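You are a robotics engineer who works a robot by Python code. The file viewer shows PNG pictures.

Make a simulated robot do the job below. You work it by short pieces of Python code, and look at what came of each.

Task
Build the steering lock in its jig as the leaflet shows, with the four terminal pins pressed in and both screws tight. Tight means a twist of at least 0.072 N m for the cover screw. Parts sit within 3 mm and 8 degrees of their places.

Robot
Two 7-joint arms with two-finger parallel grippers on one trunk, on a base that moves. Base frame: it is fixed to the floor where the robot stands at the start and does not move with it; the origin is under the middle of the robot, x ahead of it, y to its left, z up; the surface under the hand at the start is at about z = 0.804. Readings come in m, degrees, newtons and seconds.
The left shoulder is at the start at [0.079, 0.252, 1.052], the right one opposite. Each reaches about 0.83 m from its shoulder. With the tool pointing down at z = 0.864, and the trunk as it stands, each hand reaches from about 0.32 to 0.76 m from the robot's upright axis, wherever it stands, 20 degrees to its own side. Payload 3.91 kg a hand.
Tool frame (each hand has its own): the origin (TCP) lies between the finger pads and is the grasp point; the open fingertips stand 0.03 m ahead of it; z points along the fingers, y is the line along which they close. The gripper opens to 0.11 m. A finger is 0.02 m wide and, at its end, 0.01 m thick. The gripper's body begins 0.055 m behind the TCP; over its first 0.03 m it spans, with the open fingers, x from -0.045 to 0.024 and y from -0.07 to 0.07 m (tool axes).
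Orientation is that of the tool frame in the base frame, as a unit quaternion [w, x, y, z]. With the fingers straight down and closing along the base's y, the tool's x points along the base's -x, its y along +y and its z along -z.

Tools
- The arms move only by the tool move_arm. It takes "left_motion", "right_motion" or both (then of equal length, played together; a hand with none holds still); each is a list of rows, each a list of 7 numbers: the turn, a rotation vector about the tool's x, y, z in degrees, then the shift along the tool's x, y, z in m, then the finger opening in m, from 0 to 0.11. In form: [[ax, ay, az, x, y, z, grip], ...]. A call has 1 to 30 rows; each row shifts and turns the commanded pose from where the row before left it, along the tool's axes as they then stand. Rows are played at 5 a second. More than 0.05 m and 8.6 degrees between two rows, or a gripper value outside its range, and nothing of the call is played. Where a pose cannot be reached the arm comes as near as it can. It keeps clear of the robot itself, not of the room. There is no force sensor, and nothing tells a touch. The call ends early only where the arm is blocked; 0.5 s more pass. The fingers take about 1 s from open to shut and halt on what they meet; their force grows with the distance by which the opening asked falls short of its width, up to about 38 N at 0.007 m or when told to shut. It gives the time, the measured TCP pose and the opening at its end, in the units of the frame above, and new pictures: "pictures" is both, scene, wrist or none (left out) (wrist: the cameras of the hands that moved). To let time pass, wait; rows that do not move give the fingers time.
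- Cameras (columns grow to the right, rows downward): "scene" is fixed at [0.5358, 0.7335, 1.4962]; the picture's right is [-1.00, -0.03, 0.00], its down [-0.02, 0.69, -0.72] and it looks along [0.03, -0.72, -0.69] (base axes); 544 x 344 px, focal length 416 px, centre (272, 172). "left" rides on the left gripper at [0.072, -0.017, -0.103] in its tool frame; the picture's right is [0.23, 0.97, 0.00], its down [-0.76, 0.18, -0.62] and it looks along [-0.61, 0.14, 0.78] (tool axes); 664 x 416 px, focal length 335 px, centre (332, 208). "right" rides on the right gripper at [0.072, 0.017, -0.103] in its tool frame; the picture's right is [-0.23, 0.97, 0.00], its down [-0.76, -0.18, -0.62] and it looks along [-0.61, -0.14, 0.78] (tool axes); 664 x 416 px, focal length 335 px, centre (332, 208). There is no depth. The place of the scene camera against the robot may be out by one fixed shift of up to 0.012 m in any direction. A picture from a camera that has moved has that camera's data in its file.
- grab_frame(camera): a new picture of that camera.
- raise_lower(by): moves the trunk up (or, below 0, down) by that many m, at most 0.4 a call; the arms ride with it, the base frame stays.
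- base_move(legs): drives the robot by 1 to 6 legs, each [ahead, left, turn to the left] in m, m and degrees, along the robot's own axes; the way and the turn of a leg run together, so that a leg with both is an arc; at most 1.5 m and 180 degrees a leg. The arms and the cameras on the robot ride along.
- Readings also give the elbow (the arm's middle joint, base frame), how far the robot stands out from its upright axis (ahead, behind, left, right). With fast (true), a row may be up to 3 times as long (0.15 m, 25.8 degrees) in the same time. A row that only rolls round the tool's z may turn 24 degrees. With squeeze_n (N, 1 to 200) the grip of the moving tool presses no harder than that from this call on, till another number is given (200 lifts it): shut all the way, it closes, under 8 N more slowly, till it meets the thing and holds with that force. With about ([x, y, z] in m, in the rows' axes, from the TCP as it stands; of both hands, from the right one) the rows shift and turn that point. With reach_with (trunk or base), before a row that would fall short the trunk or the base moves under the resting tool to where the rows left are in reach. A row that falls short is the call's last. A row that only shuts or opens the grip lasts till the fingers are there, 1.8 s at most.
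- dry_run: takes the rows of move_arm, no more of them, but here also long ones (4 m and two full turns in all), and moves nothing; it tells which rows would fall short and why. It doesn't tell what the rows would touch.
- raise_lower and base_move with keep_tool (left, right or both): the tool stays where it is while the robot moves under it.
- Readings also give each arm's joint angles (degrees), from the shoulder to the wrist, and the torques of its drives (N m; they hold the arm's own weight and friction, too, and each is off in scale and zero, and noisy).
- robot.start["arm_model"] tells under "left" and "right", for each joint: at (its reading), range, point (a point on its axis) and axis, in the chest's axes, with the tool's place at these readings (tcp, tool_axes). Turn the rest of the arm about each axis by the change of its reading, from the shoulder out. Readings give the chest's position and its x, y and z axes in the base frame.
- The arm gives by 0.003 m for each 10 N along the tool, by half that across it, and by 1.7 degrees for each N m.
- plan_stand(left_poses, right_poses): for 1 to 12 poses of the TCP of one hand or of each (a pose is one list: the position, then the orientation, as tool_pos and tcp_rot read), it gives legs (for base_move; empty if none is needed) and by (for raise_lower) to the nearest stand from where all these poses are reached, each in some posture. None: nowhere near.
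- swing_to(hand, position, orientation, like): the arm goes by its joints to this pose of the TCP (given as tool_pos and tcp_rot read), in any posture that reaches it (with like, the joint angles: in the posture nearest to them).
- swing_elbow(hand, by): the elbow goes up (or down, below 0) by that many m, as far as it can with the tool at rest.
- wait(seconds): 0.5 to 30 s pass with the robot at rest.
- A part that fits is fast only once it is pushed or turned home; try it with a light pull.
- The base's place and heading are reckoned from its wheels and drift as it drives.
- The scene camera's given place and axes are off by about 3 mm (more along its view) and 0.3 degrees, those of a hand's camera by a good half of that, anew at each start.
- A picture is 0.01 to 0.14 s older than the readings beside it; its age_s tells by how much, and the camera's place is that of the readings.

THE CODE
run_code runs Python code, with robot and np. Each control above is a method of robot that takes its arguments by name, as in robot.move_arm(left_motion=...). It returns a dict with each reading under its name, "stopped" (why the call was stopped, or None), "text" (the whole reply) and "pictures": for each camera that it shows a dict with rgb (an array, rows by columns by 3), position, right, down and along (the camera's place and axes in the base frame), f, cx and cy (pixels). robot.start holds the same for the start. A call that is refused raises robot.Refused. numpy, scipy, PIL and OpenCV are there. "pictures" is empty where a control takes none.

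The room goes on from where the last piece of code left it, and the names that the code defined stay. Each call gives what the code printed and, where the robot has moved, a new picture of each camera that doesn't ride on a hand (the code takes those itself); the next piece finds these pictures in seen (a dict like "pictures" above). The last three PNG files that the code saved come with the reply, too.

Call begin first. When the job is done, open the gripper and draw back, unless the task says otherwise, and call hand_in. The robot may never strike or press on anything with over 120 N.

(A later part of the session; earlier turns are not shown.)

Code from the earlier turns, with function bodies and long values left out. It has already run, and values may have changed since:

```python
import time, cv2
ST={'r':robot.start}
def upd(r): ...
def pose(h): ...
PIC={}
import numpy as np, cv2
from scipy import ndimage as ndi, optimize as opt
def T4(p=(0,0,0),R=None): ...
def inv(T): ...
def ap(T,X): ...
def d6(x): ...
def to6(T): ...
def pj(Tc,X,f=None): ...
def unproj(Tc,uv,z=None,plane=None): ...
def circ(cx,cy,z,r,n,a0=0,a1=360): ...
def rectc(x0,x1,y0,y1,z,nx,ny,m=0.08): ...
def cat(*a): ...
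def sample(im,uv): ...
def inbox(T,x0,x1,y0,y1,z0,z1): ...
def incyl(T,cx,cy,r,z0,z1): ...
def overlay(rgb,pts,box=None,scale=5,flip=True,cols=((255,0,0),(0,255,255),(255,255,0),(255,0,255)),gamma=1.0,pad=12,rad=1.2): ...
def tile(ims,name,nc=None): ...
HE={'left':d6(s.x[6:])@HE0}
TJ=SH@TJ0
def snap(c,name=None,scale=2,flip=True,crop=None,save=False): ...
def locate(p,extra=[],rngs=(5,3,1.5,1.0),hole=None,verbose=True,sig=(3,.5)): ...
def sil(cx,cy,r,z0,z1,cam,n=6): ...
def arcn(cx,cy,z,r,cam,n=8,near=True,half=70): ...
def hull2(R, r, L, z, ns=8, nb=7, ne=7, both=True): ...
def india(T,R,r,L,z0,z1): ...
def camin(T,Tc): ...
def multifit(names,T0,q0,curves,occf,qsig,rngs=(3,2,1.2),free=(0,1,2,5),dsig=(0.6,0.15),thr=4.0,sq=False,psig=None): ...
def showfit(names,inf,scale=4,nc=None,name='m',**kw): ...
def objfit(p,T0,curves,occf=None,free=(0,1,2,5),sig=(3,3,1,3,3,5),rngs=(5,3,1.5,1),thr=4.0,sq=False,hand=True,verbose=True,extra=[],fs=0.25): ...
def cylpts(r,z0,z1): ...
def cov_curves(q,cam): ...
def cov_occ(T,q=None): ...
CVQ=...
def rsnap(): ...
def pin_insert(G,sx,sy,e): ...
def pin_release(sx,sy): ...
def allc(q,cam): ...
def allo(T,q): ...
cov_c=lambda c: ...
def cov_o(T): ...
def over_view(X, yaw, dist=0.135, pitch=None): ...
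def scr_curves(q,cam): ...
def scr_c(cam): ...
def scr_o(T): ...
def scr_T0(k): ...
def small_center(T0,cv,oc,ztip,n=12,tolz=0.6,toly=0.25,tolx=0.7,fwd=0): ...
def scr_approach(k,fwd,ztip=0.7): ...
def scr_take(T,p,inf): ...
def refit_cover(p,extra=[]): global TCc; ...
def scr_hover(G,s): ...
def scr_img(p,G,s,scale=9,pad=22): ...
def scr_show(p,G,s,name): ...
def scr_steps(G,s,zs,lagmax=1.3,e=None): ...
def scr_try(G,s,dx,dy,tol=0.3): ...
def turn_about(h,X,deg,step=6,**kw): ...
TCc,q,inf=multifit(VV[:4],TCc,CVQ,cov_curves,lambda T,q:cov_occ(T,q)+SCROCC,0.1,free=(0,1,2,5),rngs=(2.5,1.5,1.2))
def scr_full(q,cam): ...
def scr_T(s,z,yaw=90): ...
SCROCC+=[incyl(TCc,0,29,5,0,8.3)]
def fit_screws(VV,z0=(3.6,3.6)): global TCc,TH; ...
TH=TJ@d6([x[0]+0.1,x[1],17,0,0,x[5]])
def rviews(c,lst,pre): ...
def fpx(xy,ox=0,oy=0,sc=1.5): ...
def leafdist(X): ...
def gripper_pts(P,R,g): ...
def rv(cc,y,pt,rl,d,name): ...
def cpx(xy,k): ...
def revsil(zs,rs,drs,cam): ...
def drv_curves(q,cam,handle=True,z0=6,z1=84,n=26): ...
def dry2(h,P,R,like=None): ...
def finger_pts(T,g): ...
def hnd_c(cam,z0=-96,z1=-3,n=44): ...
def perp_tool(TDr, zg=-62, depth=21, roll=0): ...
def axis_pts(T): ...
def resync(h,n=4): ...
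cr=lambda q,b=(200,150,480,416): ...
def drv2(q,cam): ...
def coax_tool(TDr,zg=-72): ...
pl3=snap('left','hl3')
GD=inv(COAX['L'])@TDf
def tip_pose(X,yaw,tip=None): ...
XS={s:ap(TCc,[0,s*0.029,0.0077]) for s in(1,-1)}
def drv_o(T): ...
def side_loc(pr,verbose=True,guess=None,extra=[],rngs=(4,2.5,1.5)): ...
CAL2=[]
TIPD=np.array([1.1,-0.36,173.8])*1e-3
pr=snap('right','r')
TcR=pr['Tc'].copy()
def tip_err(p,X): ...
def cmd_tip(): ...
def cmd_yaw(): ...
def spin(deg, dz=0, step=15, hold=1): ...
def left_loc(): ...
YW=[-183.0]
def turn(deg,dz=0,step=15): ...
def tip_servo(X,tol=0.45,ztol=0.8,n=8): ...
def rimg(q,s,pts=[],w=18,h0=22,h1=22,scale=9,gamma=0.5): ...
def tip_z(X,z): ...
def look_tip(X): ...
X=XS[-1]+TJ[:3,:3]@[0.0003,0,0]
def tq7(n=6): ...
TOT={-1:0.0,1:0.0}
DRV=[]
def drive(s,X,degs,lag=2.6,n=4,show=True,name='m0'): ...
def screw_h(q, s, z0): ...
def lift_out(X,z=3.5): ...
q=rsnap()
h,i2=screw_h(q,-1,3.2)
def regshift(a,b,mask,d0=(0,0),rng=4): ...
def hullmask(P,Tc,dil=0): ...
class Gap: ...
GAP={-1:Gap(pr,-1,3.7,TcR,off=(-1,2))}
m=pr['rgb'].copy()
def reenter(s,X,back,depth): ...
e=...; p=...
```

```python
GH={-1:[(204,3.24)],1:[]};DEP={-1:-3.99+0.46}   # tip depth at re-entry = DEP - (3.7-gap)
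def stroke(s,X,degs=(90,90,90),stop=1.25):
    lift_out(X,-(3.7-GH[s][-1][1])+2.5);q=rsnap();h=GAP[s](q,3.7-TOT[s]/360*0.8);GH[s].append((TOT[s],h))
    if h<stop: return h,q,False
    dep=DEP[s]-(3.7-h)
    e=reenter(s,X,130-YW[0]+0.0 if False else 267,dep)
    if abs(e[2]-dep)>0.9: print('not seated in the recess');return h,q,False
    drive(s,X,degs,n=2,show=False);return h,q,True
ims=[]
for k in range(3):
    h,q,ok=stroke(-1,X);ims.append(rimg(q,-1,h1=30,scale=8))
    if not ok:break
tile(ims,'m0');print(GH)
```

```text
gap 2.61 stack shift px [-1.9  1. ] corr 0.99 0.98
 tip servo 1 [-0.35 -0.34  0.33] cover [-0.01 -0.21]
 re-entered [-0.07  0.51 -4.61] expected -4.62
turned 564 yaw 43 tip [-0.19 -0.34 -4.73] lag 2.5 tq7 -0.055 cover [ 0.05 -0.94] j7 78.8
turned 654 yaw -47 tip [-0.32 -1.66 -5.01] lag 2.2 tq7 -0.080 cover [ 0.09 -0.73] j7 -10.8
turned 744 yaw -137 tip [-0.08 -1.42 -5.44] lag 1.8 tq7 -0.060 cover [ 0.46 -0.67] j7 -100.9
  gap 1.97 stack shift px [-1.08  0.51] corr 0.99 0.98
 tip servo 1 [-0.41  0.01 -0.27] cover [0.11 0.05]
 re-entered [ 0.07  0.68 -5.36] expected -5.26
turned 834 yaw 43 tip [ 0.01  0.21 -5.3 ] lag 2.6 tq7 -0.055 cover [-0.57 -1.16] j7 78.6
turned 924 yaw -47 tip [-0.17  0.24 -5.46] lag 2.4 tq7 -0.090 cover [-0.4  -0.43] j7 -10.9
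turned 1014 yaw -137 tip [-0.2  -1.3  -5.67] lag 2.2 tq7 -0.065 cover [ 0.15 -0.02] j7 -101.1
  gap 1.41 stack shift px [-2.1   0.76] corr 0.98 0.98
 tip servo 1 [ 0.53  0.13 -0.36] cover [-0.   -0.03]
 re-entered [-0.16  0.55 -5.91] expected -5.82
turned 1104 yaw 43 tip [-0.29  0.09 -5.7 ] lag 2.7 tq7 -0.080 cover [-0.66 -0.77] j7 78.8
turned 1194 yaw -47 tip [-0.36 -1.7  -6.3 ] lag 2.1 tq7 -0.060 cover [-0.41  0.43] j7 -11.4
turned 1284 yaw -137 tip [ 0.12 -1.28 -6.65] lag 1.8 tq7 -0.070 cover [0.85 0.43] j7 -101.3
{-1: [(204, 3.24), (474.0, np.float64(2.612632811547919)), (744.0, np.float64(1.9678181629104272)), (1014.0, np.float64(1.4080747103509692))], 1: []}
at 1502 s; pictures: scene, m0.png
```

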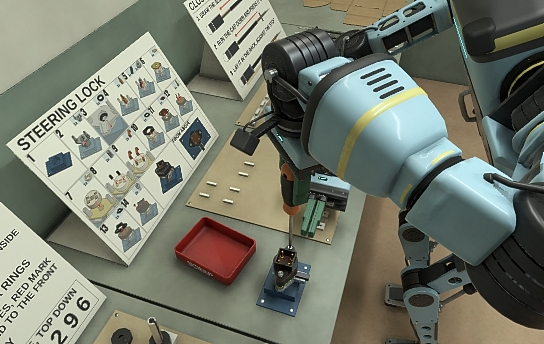

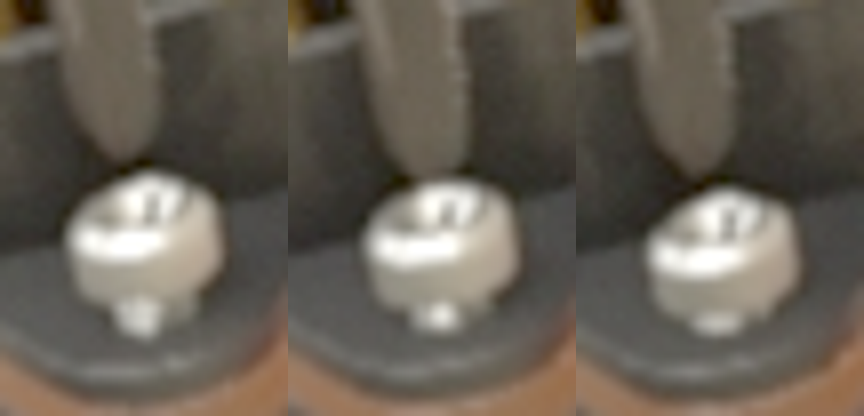

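```python
TQL={-1:[],1:[]}
def creep(s,X,maxdeg,step=1.5,thr=0.06,base=-0.072,lag=2.8,look=30):
    done=0;hist=[];nl=look
    while done<maxdeg-1e-6:
        d=min(step,maxdeg-done);r=spin(-d,0,9,hold=0);YW[0]-=d;TOT[s]+=d;done+=d
        t=base-r['left_joint torques'][6];hist.append(t);TQL[s].append((TOT[s],t))
        if t>0.085 or (len(hist)>=4 and np.mean(hist[-4:])>thr):
            m=base-tq7(8);print('  check at %.1f: %.3f'%(TOT[s],m));hist[-1]=m
            if m>0.045: return True
            hist=[]
        if done>=nl:
            nl+=look;p,e=look_tip(X);cz=(cmd_tip()[2]-X[2])*1e3
            print('turned %.0f'%TOT[s],np.round(e,2),'lag %.1f'%(e[2]-cz),'mean tq %.3f'%np.mean([v for a,v in TQL[s][-int(look/step):]]))
            if abs(e[2]-cz-lag)>0.9 : tip_z(X,e[2]-lag)
    return False
def next_stroke(s,X):
    lift_out(X,-(3.7-GH[s][-1][1])+2.5);q=rsnap();h=GAP[s](q,3.7-TOT[s]/360*0.8);GH[s].append((TOT[s],h))
    dep=DEP[s]-(3.7-h);e=reenter(s,X,267,dep);assert abs(e[2]-dep)<0.9
    return h,q
h,q=next_stroke(-1,X)
t0=time.time()
drive(-1,X,[45,45],n=3,show=False)
hit=creep(-1,X,180);print(hit,time.time()-t0)
tile([rimg(q,-1,h1=30,scale=8),rimg(rsnap(),-1,h1=30,scale=8)],'m0')
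```

```text
gap 0.79 stack shift px [0.  0.5] corr 0.98 0.97
 tip servo 1 [-0.05  0.02  0.81] cover [ 0.18 -0.05]
 re-entered [ 0.84  0.37 -6.6 ] expected -6.44
turned 1329 yaw 88 tip [ 0.39 -0.12 -6.49] lag 2.6 tq7 -0.087 cover [ 0.13 -1.54] j7 123.3
turned 1374 yaw 43 tip [ 0.35 -1.01 -6.63] lag 2.4 tq7 -0.110 cover [-0.53 -0.72] j7 78.5
turned 1404 [ 0.35 -1.3  -6.87] lag 2.2 mean tq 0.015
turned 1434 [ 0.13 -1.85 -7.06] lag 2.0 mean tq 0.001
  check at 1446.0: 0.026
  check at 1453.5: 0.031
turned 1464 [-0.07 -1.76 -7.09] lag 2.0 mean tq 0.033
turned 1494 [-0.26  0.12 -6.9 ] lag 2.1 mean tq -0.005
  check at 1498.5: 0.003
  check at 1503.0: 0.002
turned 1524 [-0.41  0.22 -7.15] lag 1.9 mean tq 0.012
  check at 1539.0: -0.009
  check at 1551.0: 0.003
turned 1554 [-0.19 -1.29 -7.49] lag 2.5 mean tq 0.014
False 389.9502902030945
at 1596 s; pictures: scene, m0.png
```

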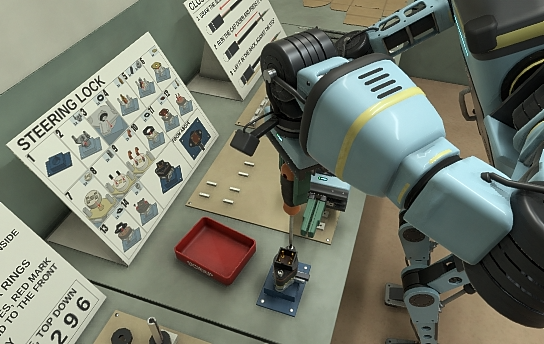

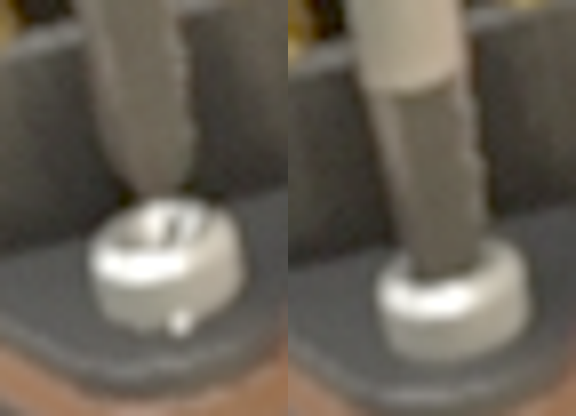

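```python
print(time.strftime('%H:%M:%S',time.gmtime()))
h,q=next_stroke(-1,X)
hit=creep(-1,X,150,step=2.0);print(hit,TOT,np.round([v for a,v in TQL[-1][-14:]],2))
tile([rimg(q,-1,h1=30,scale=8),rimg(rsnap(),-1,h1=30,scale=8)],'m0')
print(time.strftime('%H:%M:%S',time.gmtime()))
```

```text
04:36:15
  gap 0.21 stack shift px [-2.14  0.9 ] corr 0.97 0.98
 tip servo 4 [ 0.69 -0.02 -0.25] cover [0.28 0.01]
 re-entered [-0.2   0.29 -7.11] expected -7.02
turned 1584 [-0.03 -0.07 -7.23] lag 2.4 mean tq 0.016
turned 1614 [-0.29 -0.9  -6.89] lag 2.7 mean tq 0.000
turned 1644 [-0.48 -0.23 -6.97] lag 2.7 mean tq -0.005
turned 1674 [-0.61 -0.1  -7.24] lag 2.4 mean tq 0.015
  check at 1680.0: 0.018
turned 1704 [-0.31 -0.26 -7.51] lag 2.1 mean tq 0.016
False {-1: 1704.0, 1: 0.0} [ 0.08  0.11  0.05  0.04  0.04  0.05  0.02  0.02 -0.09 -0.03 -0.06  0.03 -0.02 -0.  ]
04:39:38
at 1643 s; pictures: scene, m0.png
```

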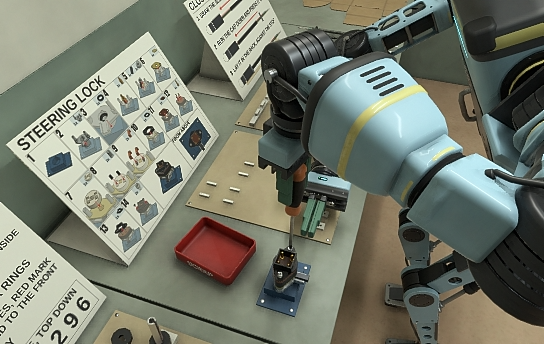

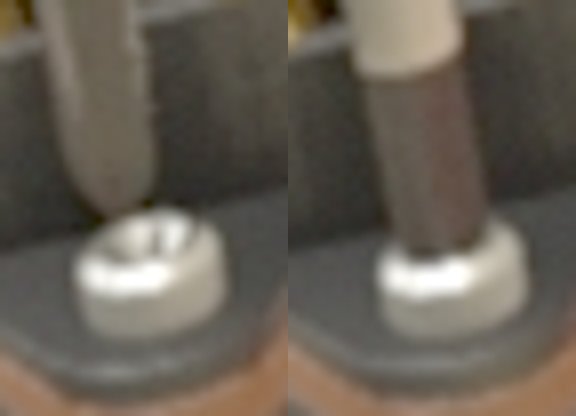

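```python
hit=creep(-1,X,120,step=2.0);print(hit,TOT,YW,np.round([v for a,v in TQL[-1][-14:]],2))
q=rsnap();h=GAP[-1](q,0)
tile([rimg(q,-1,h1=30,scale=8)],'m0')
```

```text
turned 1734 [-0.3  -0.22 -7.52] lag 2.1 mean tq 0.012
  check at 1756.0: 0.006
turned 1764 [-0.42 -0.22 -7.32] lag 2.3 mean tq 0.022
  check at 1786.0: 0.037
  check at 1788.0: 0.034
  check at 1790.0: 0.047
True {-1: 1790.0, 1: 0.0} [-103.0] [ 0.08  0.01 -0.04  0.06  0.08  0.05  0.02  0.04  0.08 -0.    0.03  0.1   0.11  0.16]
  gap -0.29 stack shift px [1. 2.] corr 0.96 0.96
at 1679 s; pictures: scene, m0.png
```

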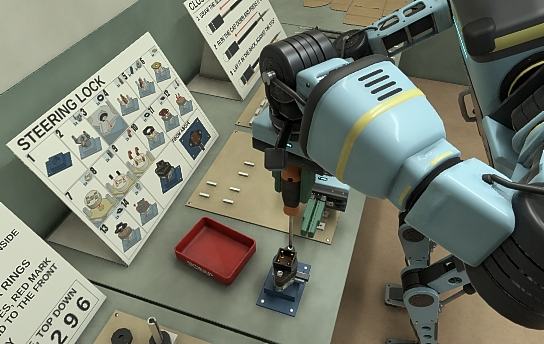

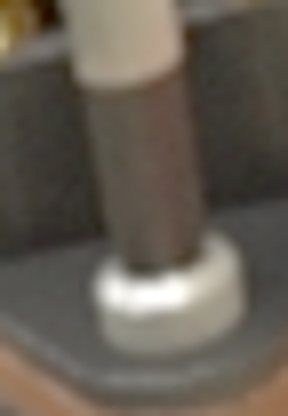

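```python
def tighten(s,X,target=0.14,step=2.0,nmax=14,base=-0.072,lag=4.0):
    p,e=look_tip(X);tip_z(X,e[2]-lag)
    for k in range(nmax):
        r=spin(-step,0,9,hold=0);YW[0]-=step;TOT[s]+=step
        t0=base-r['left_joint torques'][6];m=base-tq7(8);TQL[s].append((TOT[s],m))
        print('turned %.1f first %.2f mean %.3f j7 %.1f'%(TOT[s],t0,m,ST['r']['left_joint angles'][6]))
        if m>target:break
    p,e=look_tip(X);print(np.round(e,2),np.round(p['dcov'],2));return m
m=tighten(-1,X,nmax=10)
q=rsnap();h=GAP[-1](q,-0.3)
tile([rimg(q,-1,h1=30,scale=8)],'m0')
```

```text
turned 1792.0 first 0.06 mean 0.043 j7 -69.2
turned 1794.0 first -0.05 mean 0.027 j7 -71.2
turned 1796.0 first 0.11 mean 0.012 j7 -73.1
turned 1798.0 first 0.03 mean 0.024 j7 -75.3
turned 1800.0 first 0.06 mean 0.017 j7 -77.3
turned 1802.0 first 0.02 mean 0.017 j7 -79.0
turned 1804.0 first 0.04 mean 0.029 j7 -81.2
turned 1806.0 first 0.09 mean 0.037 j7 -83.0
turned 1808.0 first 0.02 mean 0.028 j7 -85.0
turned 1810.0 first 0.14 mean 0.042 j7 -86.9
[-0.71 -1.05 -8.21] [ 1.1  -0.44]
  gap -0.32 stack shift px [1.34 3.31] corr 0.96 0.95
at 1720 s; pictures: scene, m0.png
```

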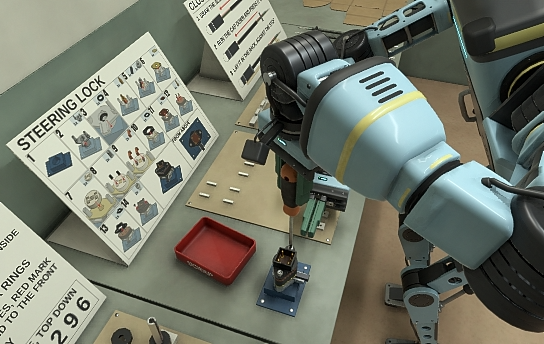

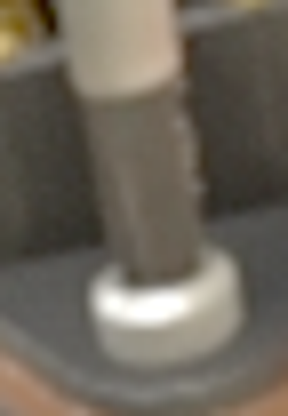

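```python
def creep2(s,X,maxdeg,step=2.0,stop=0.06,base=-0.072,lag=3.0,look=24,n=3):
    done=0;nl=look;line=[]
    while done<maxdeg-1e-6:
        d=min(step,maxdeg-done);r=spin(-d,0,9,hold=0);YW[0]-=d;TOT[s]+=d;done+=d
        t=base-r['left_joint torques'][6]
        if t>0.07: t=base-tq7(n+1)
        if t>stop: t=base-tq7(9)
        TQL[s].append((TOT[s],t));line.append(round(t,2))
        if t>stop+0.01: print(line,'-> rising at',TOT[s]);return True
        if done>=nl:
            nl+=look;p,e=look_tip(X);cz=(cmd_tip()[2]-X[2])*1e3
            print('turned %.0f'%TOT[s],np.round(e,2),'lag %.1f'%(e[2]-cz),'cover',np.round(p['dcov'],2),'mean tq %.3f'%np.mean(line));line=[]
            if abs(e[2]-cz-lag)>0.9 : tip_z(X,e[2]-lag)
    return False
tip_z(X,-8.0-3.0)
hit=creep2(-1,X,72)
q=rsnap();h=GAP[-1](q,-0.4)
tile([rimg(q,-1,w=45,h0=45,h1=75,scale=7)],'m0');print(YW,ST['r']['left_joint angles'][6])
```

```text
turned 1834 [ 0.64  0.23 -7.05] lag 4.0 cover [ 0.18 -0.33] mean tq 0.043
[-0.0, 0.01, 0.07, 0.06, 0.06, 0.05, 0.06, 0.08] -> rising at 1850.0
  gap -0.29 stack shift px [-0.21  1.97] corr 0.94 0.95
[-163.0] -126.7
at 1797 s; pictures: scene, m0.png
```

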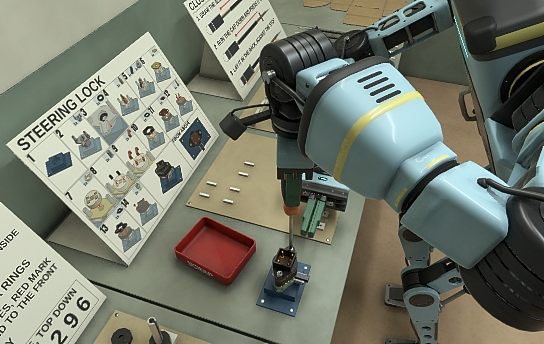

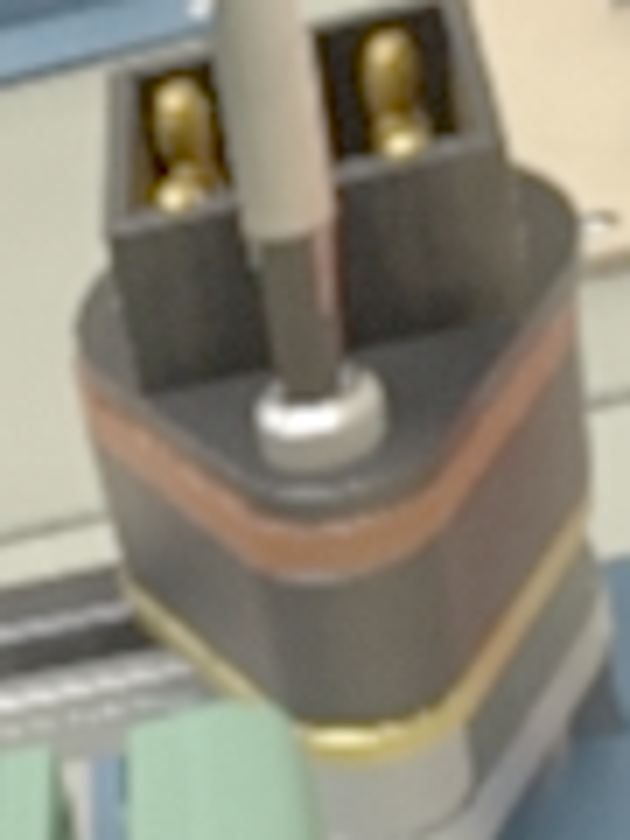

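```python
def tighten(s,X,target=0.14,step=3.0,nmax=10,base=-0.072,lag=3.6,n=8):
    p,e=look_tip(X);tip_z(X,e[2]-lag);print(np.round(e,2))
    for k in range(nmax):
        r=spin(-step,0,9,hold=0);YW[0]-=step;TOT[s]+=step
        t0=base-r['left_joint torques'][6];m=base-tq7(n);TQL[s].append((TOT[s],m))
        print('turned %.1f first %.2f mean %.3f j7 %.1f z read %.1f'%(TOT[s],t0,m,ST['r']['left_joint angles'][6],(ap(T4(*pose('left')),TIPD)[2]-X[2])*1e3))
        if m>target:break
    p,e=look_tip(X);print(np.round(e,2),np.round(p['dcov'],2));return m,p
m,p=tighten(-1,X,nmax=11)
q=rsnap();h=GAP[-1](q,-0.3)
tile([rimg(q,-1,w=45,h0=45,h1=75,scale=5),cr(p),cr(pl3)],'m0')
```

```text
[-0.57  0.61 -7.69]
turned 1853.0 first 0.10 mean 0.082 j7 -129.7 z read -5.8
turned 1856.0 first 0.11 mean 0.102 j7 -132.6 z read -5.7
turned 1859.0 first 0.13 mean 0.086 j7 -135.7 z read -6.6
turned 1862.0 first 0.16 mean 0.109 j7 -138.5 z read -5.9
turned 1865.0 first 0.12 mean 0.098 j7 -141.7 z read -5.9
turned 1868.0 first 0.18 mean 0.114 j7 -144.6 z read -5.9
turned 1871.0 first 0.07 mean 0.108 j7 -147.3 z read -5.9
turned 1874.0 first 0.12 mean 0.092 j7 -150.7 z read -7.6
turned 1877.0 first 0.13 mean 0.099 j7 -153.5 z read -7.5
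turned 1880.0 first 0.19 mean 0.133 j7 -156.8 z read -6.9
turned 1883.0 first 0.15 mean 0.109 j7 -159.2 z read -6.9
[ 0.9  -0.7  -7.86] [0.71 0.72]
  gap -0.33 stack shift px [-1.1   0.66] corr 0.95 0.92
at 1842 s; pictures: scene, m0.png
```

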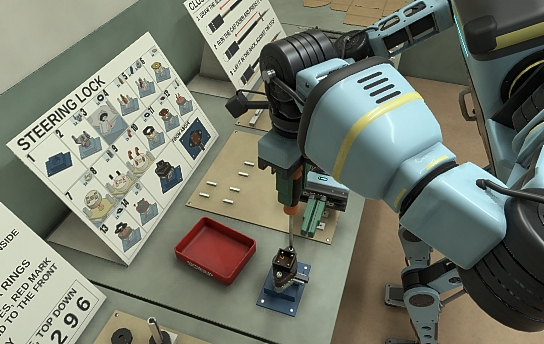

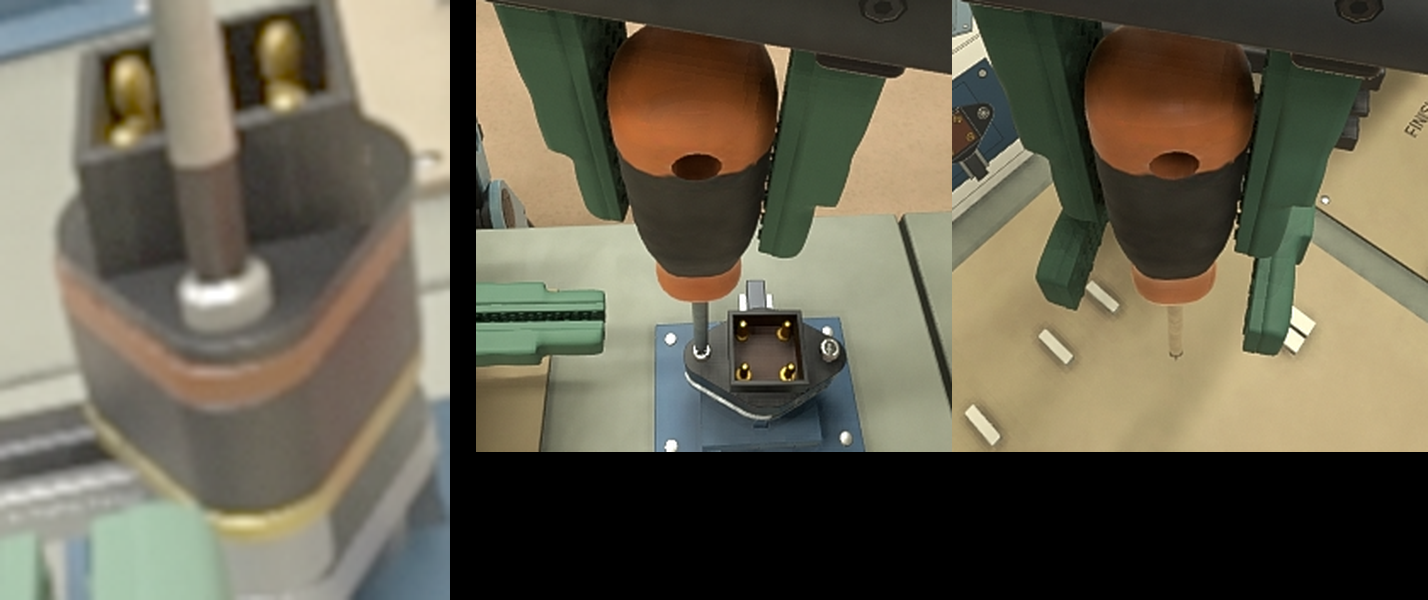

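```python
a=tq7(24)
turn(2);b=tq7(6);turn(2);c_=tq7(6)
tip_z(X,-1.0);turn(-3);d_=tq7(24)
print('loaded %.3f after 2deg %.3f after 4deg %.3f idle %.3f -> twist %.3f'%(a,b,c_,d_,d_-a))
tip_z(X,10)
p=left_loc();T,inf=objfit(p,TCc,cov_c,cov_occ,free=(0,1,5),sig=(1,1,1,1,1,3),extra=SCROCC+drv_o(p['Tt']@GD),rngs=(3,2,1.2));print(p['dcov'])
tile([rimg(rsnap(),-1,w=45,h0=45,h1=75,scale=5),overlay(p['rgb'],[inf['uv']],scale=6,pad=40,gamma=0.7)],'m0')
```

```text
loaded -0.162 after 2deg -0.047 after 4deg -0.052 idle -0.067 -> twist 0.095
objfit [-0.06  0.23 -2.67] sd [0.03 0.04 0.15] n [142] mad 0.26
[1.1191 0.4834]
at 1875 s; pictures: scene
```

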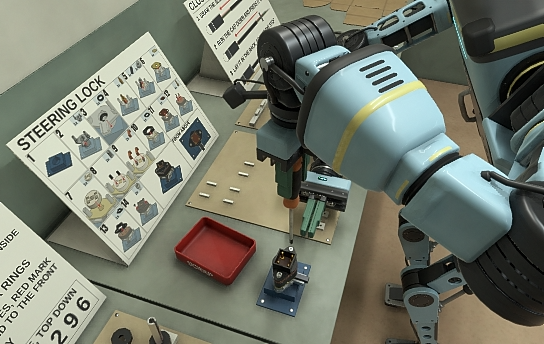

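```python
def refit_cov_far(p):
    global TCc
    S=T4(TCc[:3,:3]@np.r_[p['dcov'],0]*1e-3);q=dict(p);q['Tc']=S@p['Tc'];q['Tt']=S@p['Tt']
    T,inf=objfit(q,TCc,cov_c,cov_occ,free=(0,1,5),sig=(1.5,1.5,1,1,1,3),extra=SCROCC+drv_o(q['Tt']@GD),rngs=(3,2,1.2),verbose=False)
    TCc=T;print('cover in TJ',np.round(to6(inv(TJ)@TCc),2),'mad %.2f'%inf['mad'])
    for s in(1,-1): XS[s]=ap(TCc,[0,s*0.029,0.0077])
    SCROCC[:]=[incyl(TCc,0,s*29,5,0,8.3) for s in(1,-1)]
    return inf
turn(74-YW[0]-0.0,step=20)
p=left_loc();refit_cov_far(p);p=left_loc();inf=refit_cov_far(p)
X=XS[-1]+TJ[:3,:3]@[0.0002,0,0]
tip_servo(X+[0,0,-0.002],tol=0.5,ztol=1.0,n=7);i0=rimg(rsnap(),-1,w=45,h0=45,h1=75,scale=5)
tip_z(X,-6.3);tip_z(X,-10.3)
p,e=look_tip(X);print(np.round(e,2))
tile([i0,rimg(rsnap(),-1,w=45,h0=45,h1=75,scale=5)],'m0')
```

```text
cover in TJ [ 0.89 -0.07 50.45  0.    0.   -2.81] mad 0.47
cover in TJ [ 0.89 -0.42 50.45  0.    0.   -5.49] mad 0.59
 tip servo 4 [-0.16 -0.24 -0.19] cover [-0.42 -0.88]
[ 0.29 -1.14 -6.11]
at 1882 s; pictures: scene, m0.png
```

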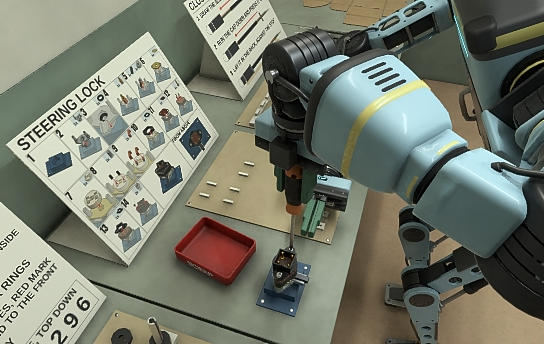

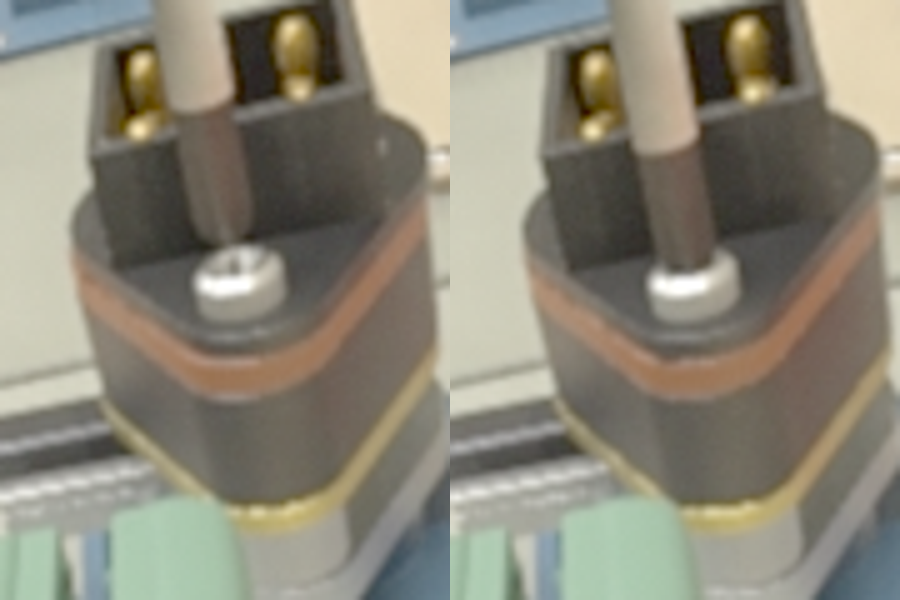

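```python
tip_z(X,-3);tip_z(X,25)
FV=[]
for i,yw in enumerate((74,0,-90,-180)):
    turn(yw-YW[0],step=20) if abs(yw-YW[0])>1 else None
    p=snap('left','a');locate(p,extra=drv_o(p['Tt']@GD),rngs=(5,3,1.5,1),verbose=True,sig=(2,.3));PIC['f%d'%i]=p;FV.append('f%d'%i)
q=rsnap()
ims=[]
for k in FV:
    u,v=pj(PIC[k]['Tc'],ap(TH,[0,0,0.025]));ims.append(overlay(PIC[k]['rgb'],[pj(PIC[k]['Tc'],ap(TCc,cov_c(camin(TCc,PIC[k]['Tc']))[:,0]))],box=(u-65,max(v-65,0),u+65,max(v-65,0)+130),scale=4.6,gamma=0.7,rad=1))
tile(ims,'m0',2)
tile([overlay(pr['rgb'],[np.zeros((1,2))],box=(290,10,440,200),scale=5,flip=False,gamma=0.7),overlay(q['rgb'],[np.zeros((1,2))],box=(290,10,440,200),scale=5,flip=False,gamma=0.7)],'m1')
```

```text
locate [-0.85 -0.12 -0.88 -0.03 -0.09  0.09] n [101] mad 0.20 sd [0.09 0.11 0.5  0.25 0.23 0.08]
locate [-1.72  0.76 -1.43  0.11  0.18  0.08] n [110] mad 0.17 sd [0.08 0.08 0.34 0.19 0.18 0.07]
locate [-0.84  0.95 -0.59  0.18  0.18  0.29] n [88] mad 0.23 sd [0.13 0.18 0.62 0.26 0.25 0.12]
locate [-1.41 -0.5  -1.56 -0.13  0.07  0.25] n [73] mad 0.14 sd [0.17 0.12 0.44 0.26 0.28 0.1 ]
at 1890 s; pictures: scene, m0.png, m1.png
```

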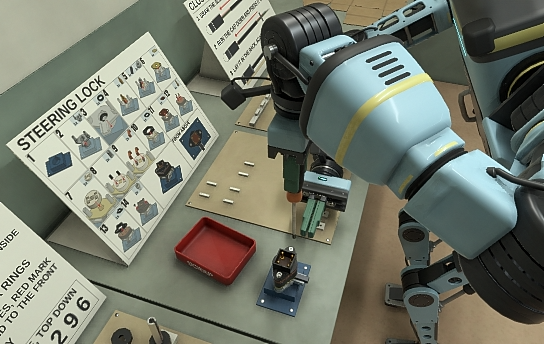

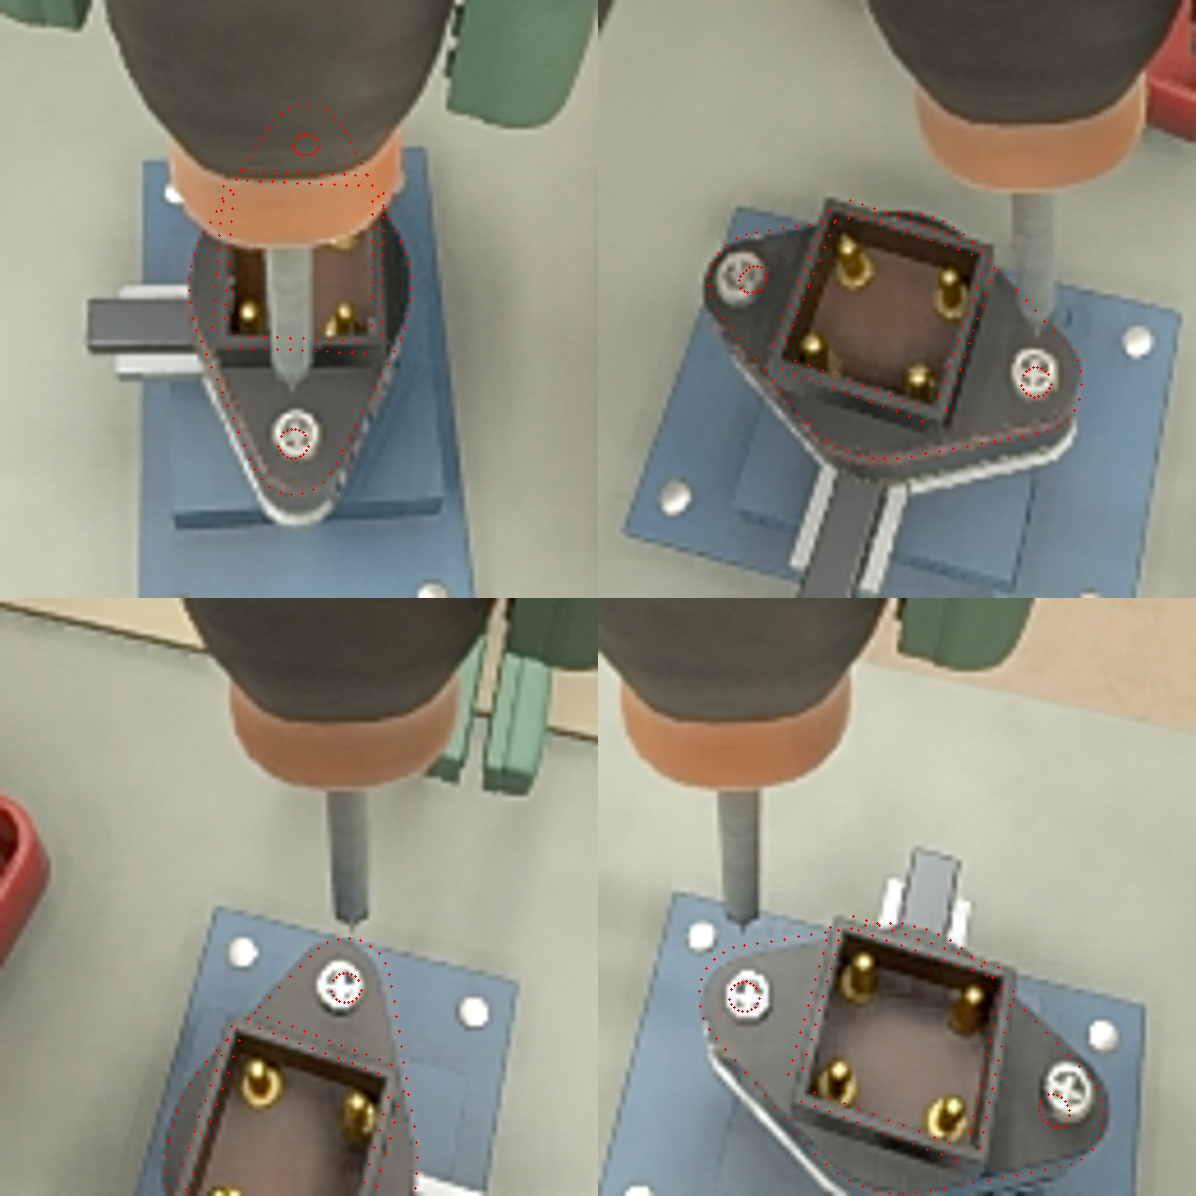

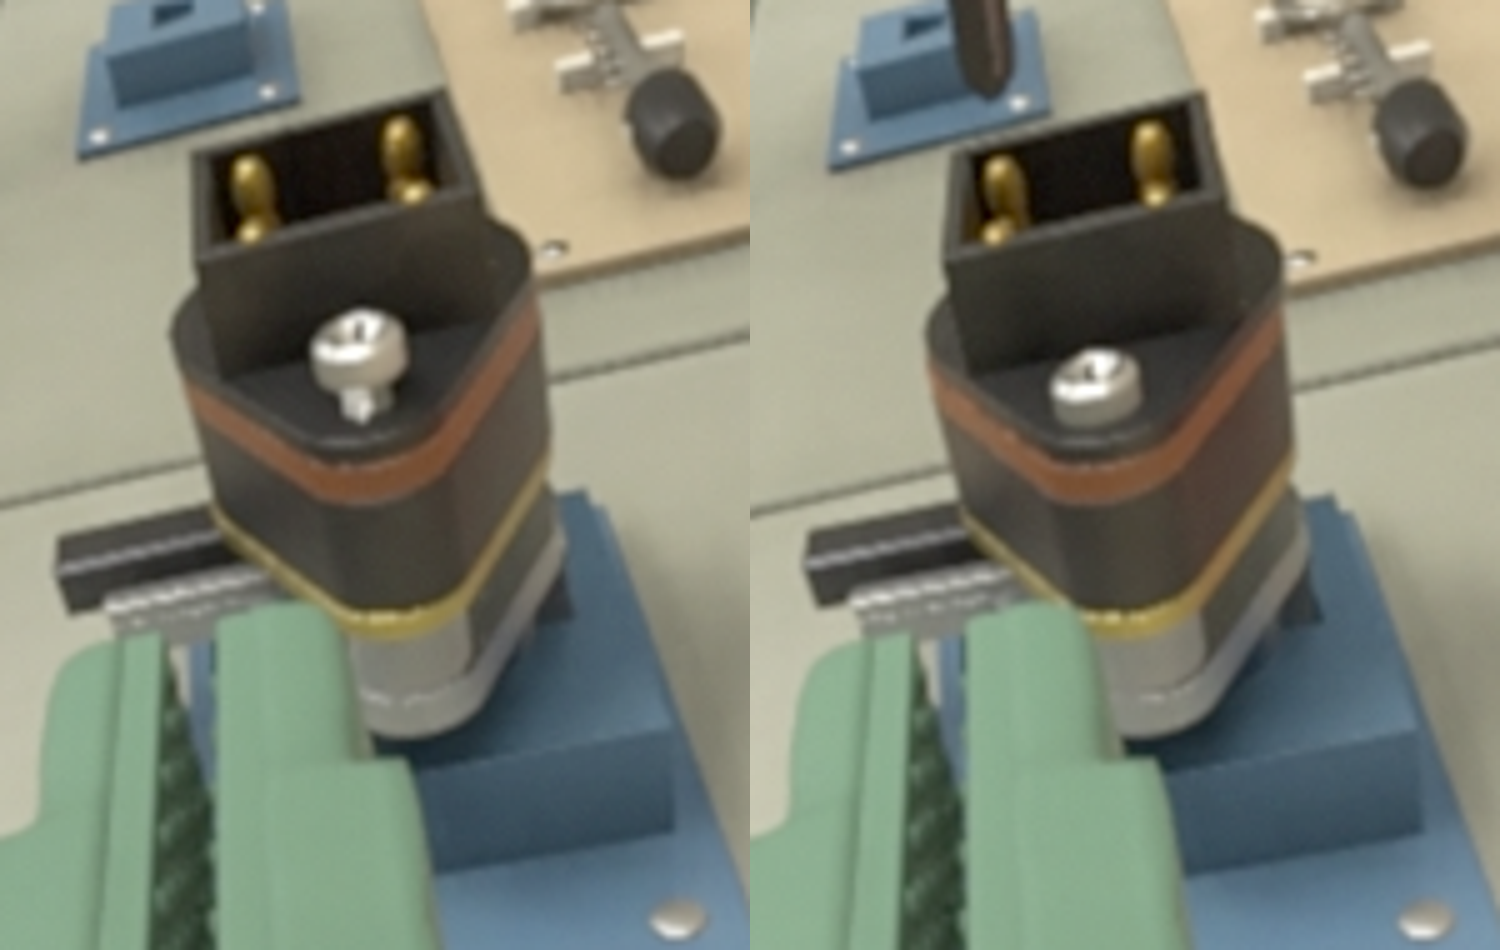

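```python
def refit_multi(FV,T0=None):
    global TCc
    occ=lambda T,q:cov_occ(T,q)+[incyl(T,0,s*29,5,0,8.3) for s in(1,-1)]+drv_o(PIC[FV[0]]['Tt']@GD)
    T,q,inf=multifit(FV,TCc if T0 is None else T0,CVQ,cov_curves,occ,0.03,free=range(6),rngs=(3,2,1.2),psig=[2,2,0.7,1.5,1.5,3])
    TCc=T;print('cover in TJ',np.round(to6(inv(TJ)@TCc),2),np.round(inf['sd'][9:15],2))
    for s in(1,-1): XS[s]=ap(TCc,[0,s*0.029,0.0077])
    SCROCC[:]=[incyl(TCc,0,s*29,5,0,8.3) for s in(1,-1)]
    return inf
inf=refit_multi(FV,TJ@d6([1.0,0,50.3,0,0,-2.6]))
showfit(FV,inf,scale=5,nc=2,name='m0',gamma=0.7)
```

```text
fit n [60, 140, 84, 144] mad 0.28
cover in TJ [ 1.11  0.33 50.14  0.2  -0.07 -2.48] [0.05 0.06 0.19 0.15 0.14 0.09]
at 1890 s; pictures: m0.png
```

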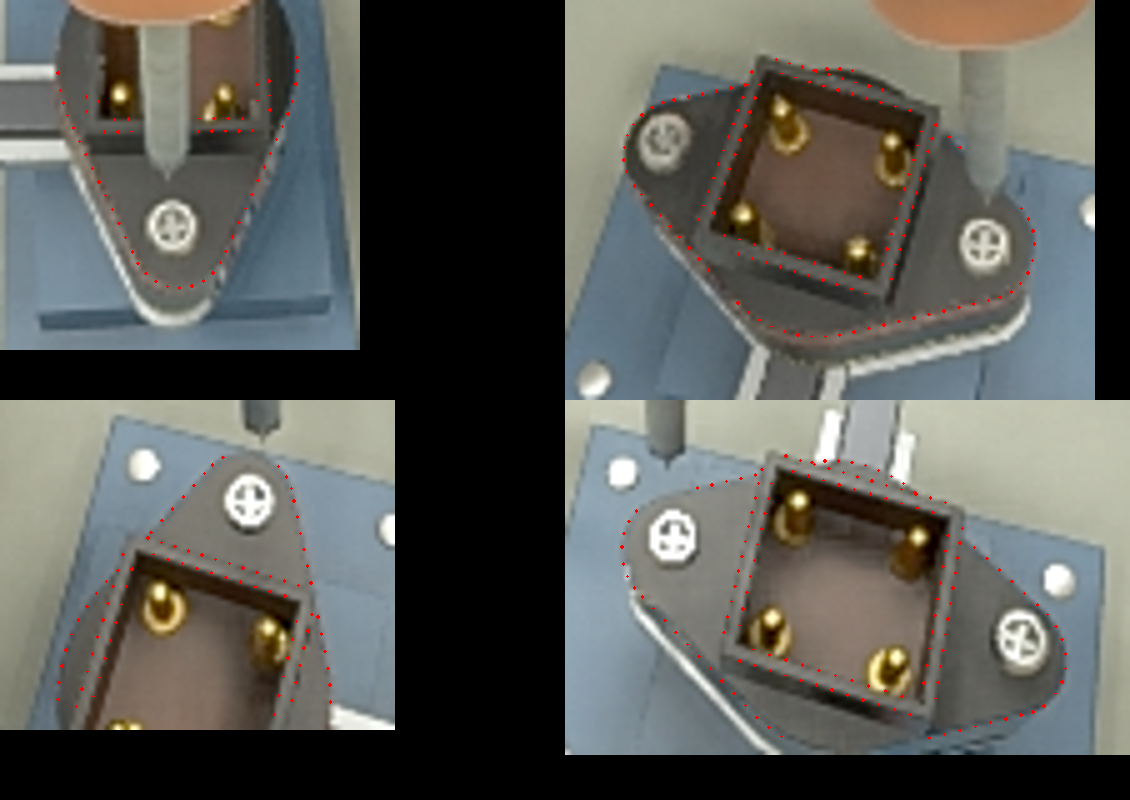

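```python
turn(-16-YW[0],step=20)
X=XS[-1].copy()
tip_servo(X+[0,0,0.008],tol=1,n=3)
tip_servo(X+[0,0,-0.002],tol=0.45,ztol=1.0,n=8);i0=rimg(rsnap(),-1,w=25,h0=30,h1=35,scale=8)
base0=tq7(16);print('idle',base0)
tip_z(X,-6.0);tip_z(X,-10.3)
p,e=look_tip(X);print(np.round(e,2))
tile([i0,rimg(rsnap(),-1,w=25,h0=30,h1=35,scale=8)],'m0')
if e[2]<-6.6: m,p=tighten(-1,X,target=0.125,step=3,nmax=11,base=base0,lag=3.8)
tile([i0,rimg(rsnap(),-1,w=25,h0=30,h1=35,scale=8)],'m1')
```

```text
tip servo 2 [ 0.36 -0.01  0.11] cover [0.14 0.03]
 tip servo 2 [ 0.39 -0.19 -0.54] cover [ 0.31 -0.  ]
idle -0.044375
[-0.62  0.34 -4.22]
at 1904 s; pictures: scene, m0.png, m1.png
```

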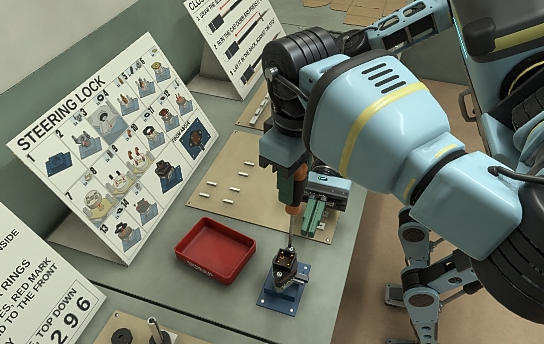

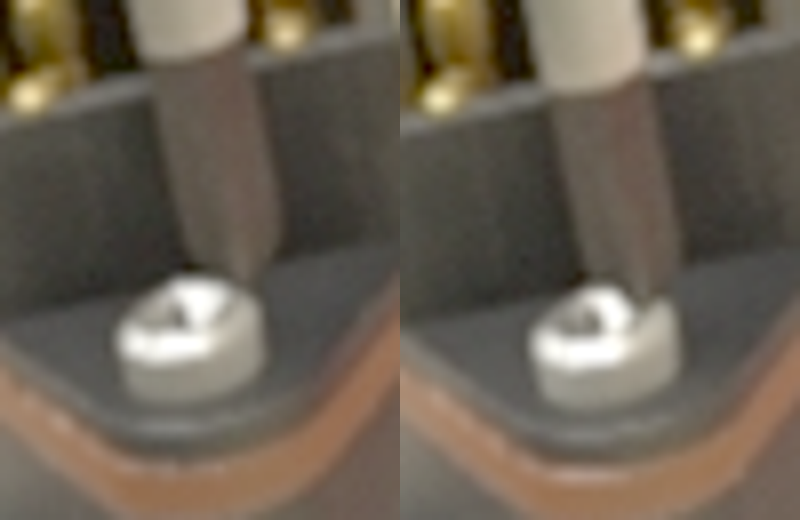

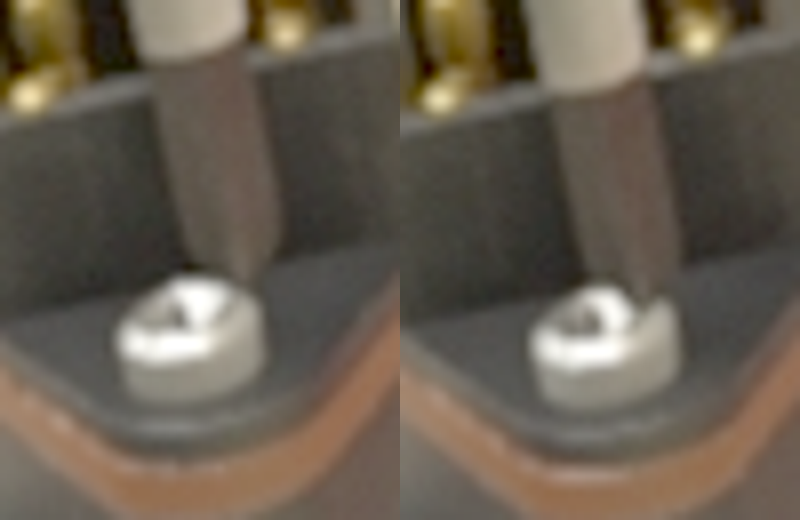

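```python
tip_z(X,-2);tip_z(X,26)
pr2=snap('right','r');side_loc(pr2,guess=TcR);TcR=pr2['Tc'].copy()
def tip_px(q,uv0):
    # dark tip against the light bench: centre line and lowest point
    g=ndi.gaussian_filter(q['rgb'].astype(np.float32).mean(2),0.5);u0,v0=int(uv0[0]),int(uv0[1])
    return g
CAL3=[]
for yw in(-16,74,-106,-16):
    turn(yw-YW[0],step=20) if abs(yw-YW[0])>1 else None
    pl=left_loc();CAL3.append((yw,pl,rsnap()))
tile([overlay(c[2]['rgb'],[pj(TcR,ap(c[1]['Tt'],TIPD)[None])],box=(330,15,380,65),scale=9,flip=False,gamma=0.7,rad=2) for c in CAL3],'m0',4)
uv=pj(HE['left'],TIPD)
tile([overlay(q['rgb'],[uv[None]],box=(uv[0]-20,uv[1]-12,uv[0]+20,uv[1]+48),scale=9,gamma=0.7,rad=2) for q in(pl3,CAL2[3][1],CAL3[2][1],CAL3[0][1])],'m1')
```

```text
side [ 0.65 -0.97  0.57  0.77  0.08 -0.02] [211] mad 0.42 [0.06 0.15 0.08 0.08 0.04 0.06]
at 1913 s; pictures: scene, m0.png, m1.png
```

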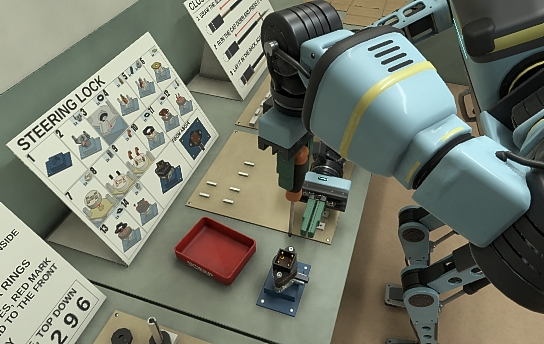

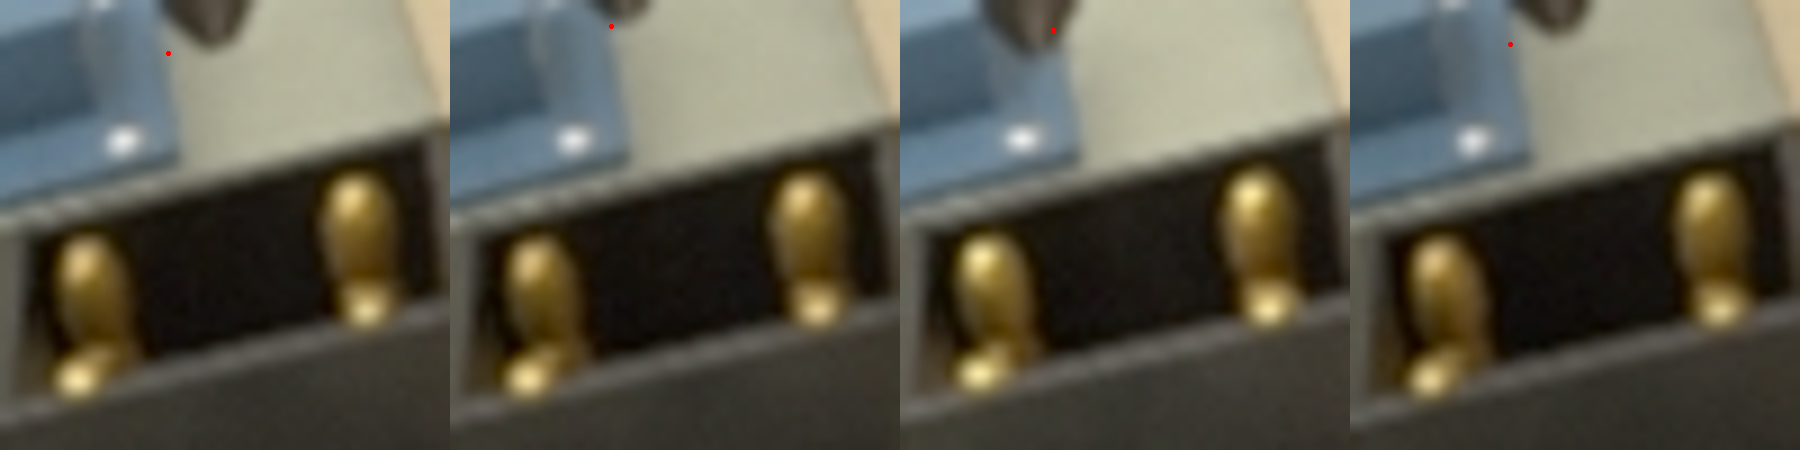

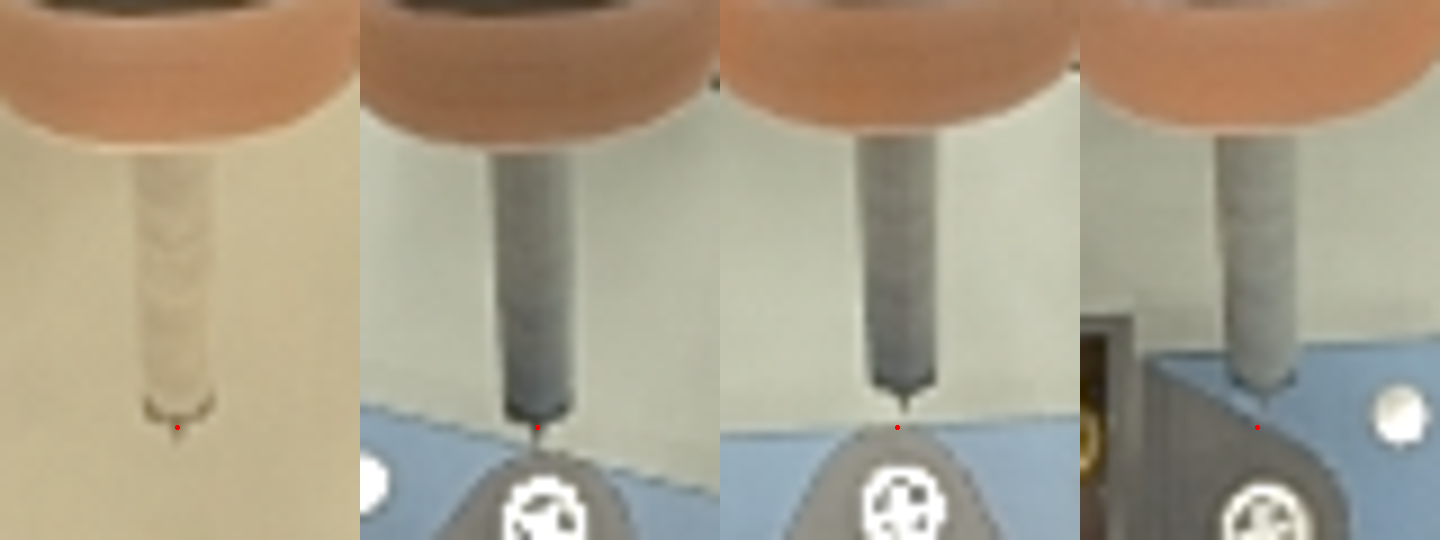

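```python
TIP0=np.array([1.1,-0.36,173.8])*1e-3
uv0=pj(HE['left'],TIP0)
d=unproj(HE['left'],uv0+np.array([-6,33])/9.,z=TIP0[2])-TIP0;print('tip shift by hand',d*1e3)
def orange(rgb):
    a=rgb.astype(np.float32)+8;return np.clip((a[...,0]-a[...,1])/(a[...,0]+a[...,1]),0,0.32)
REF=CAL2[3][1]['rgb'];Oref=ndi.gaussian_filter(orange(REF),0.6)
u0,v0=uv0.astype(int)
box=np.zeros(Oref.shape,bool);box[v0+24:v0+44,u0-26:u0+26]=1
edge=box&(ndi.binary_dilation(Oref>0.13,iterations=5))&(ndi.binary_dilation(Oref<0.07,iterations=5))
EV,EU=np.nonzero(edge);EUV=np.stack([EU+.5,EV+.5],1)
def collar_shift(rgb):
    O=ndi.gaussian_filter(orange(rgb),0.6);A=Oref[EV,EU];A=A-A.mean();A/=np.linalg.norm(A)
    def c(d):
        B=sample(O,(EUV+d)[None])[0];B=B-B.mean();return -(A@B)/np.linalg.norm(B)
    d=min((np.array([x,y],float) for x in range(-3,4) for y in range(-5,6)),key=c)
    s=opt.minimize(c,d,method='Nelder-Mead',options=dict(xatol=0.01,fatol=1e-7,initial_simplex=[d,d+[.5,0],d+[0,.5]]));return s.x,-s.fun
for nm,q in[('ref%d'%i,c[1]) for i,c in enumerate(CAL2)]+[('new%d'%i,c[1]) for i,c in enumerate(CAL3)]+[(k,PIC[k]) for k in FV]:
    s,c=collar_shift(q['rgb']);print(nm,np.round(s,2),round(c,3))
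```

```text
tip shift by hand [-2.7421  0.122   0.    ]
ref0 [-0.32 -0.26] 0.989
ref1 [-1.12  0.59] 0.72
ref2 [-0.34 -0.28] 0.988
ref3 [0. 0.] 1.0
ref4 [-0.02 -0.16] 0.989
ref5 [-0.33 -0.09] 0.989
ref6 [-0.2  -0.53] 0.969
new0 [-0.71  1.75] 0.994
new1 [-1.1   2.11] 0.787
new2 [-0.06  1.82] 0.995
new3 [-0.67  1.73] 0.994
f0 [-1.3   2.47] 0.8
f1 [-0.81  1.67] 0.993
f2 [-0.36  1.92] 0.997
f3 [-0.6   1.86] 0.989
at 1913 s; pictures: none, as the robot has not moved
```

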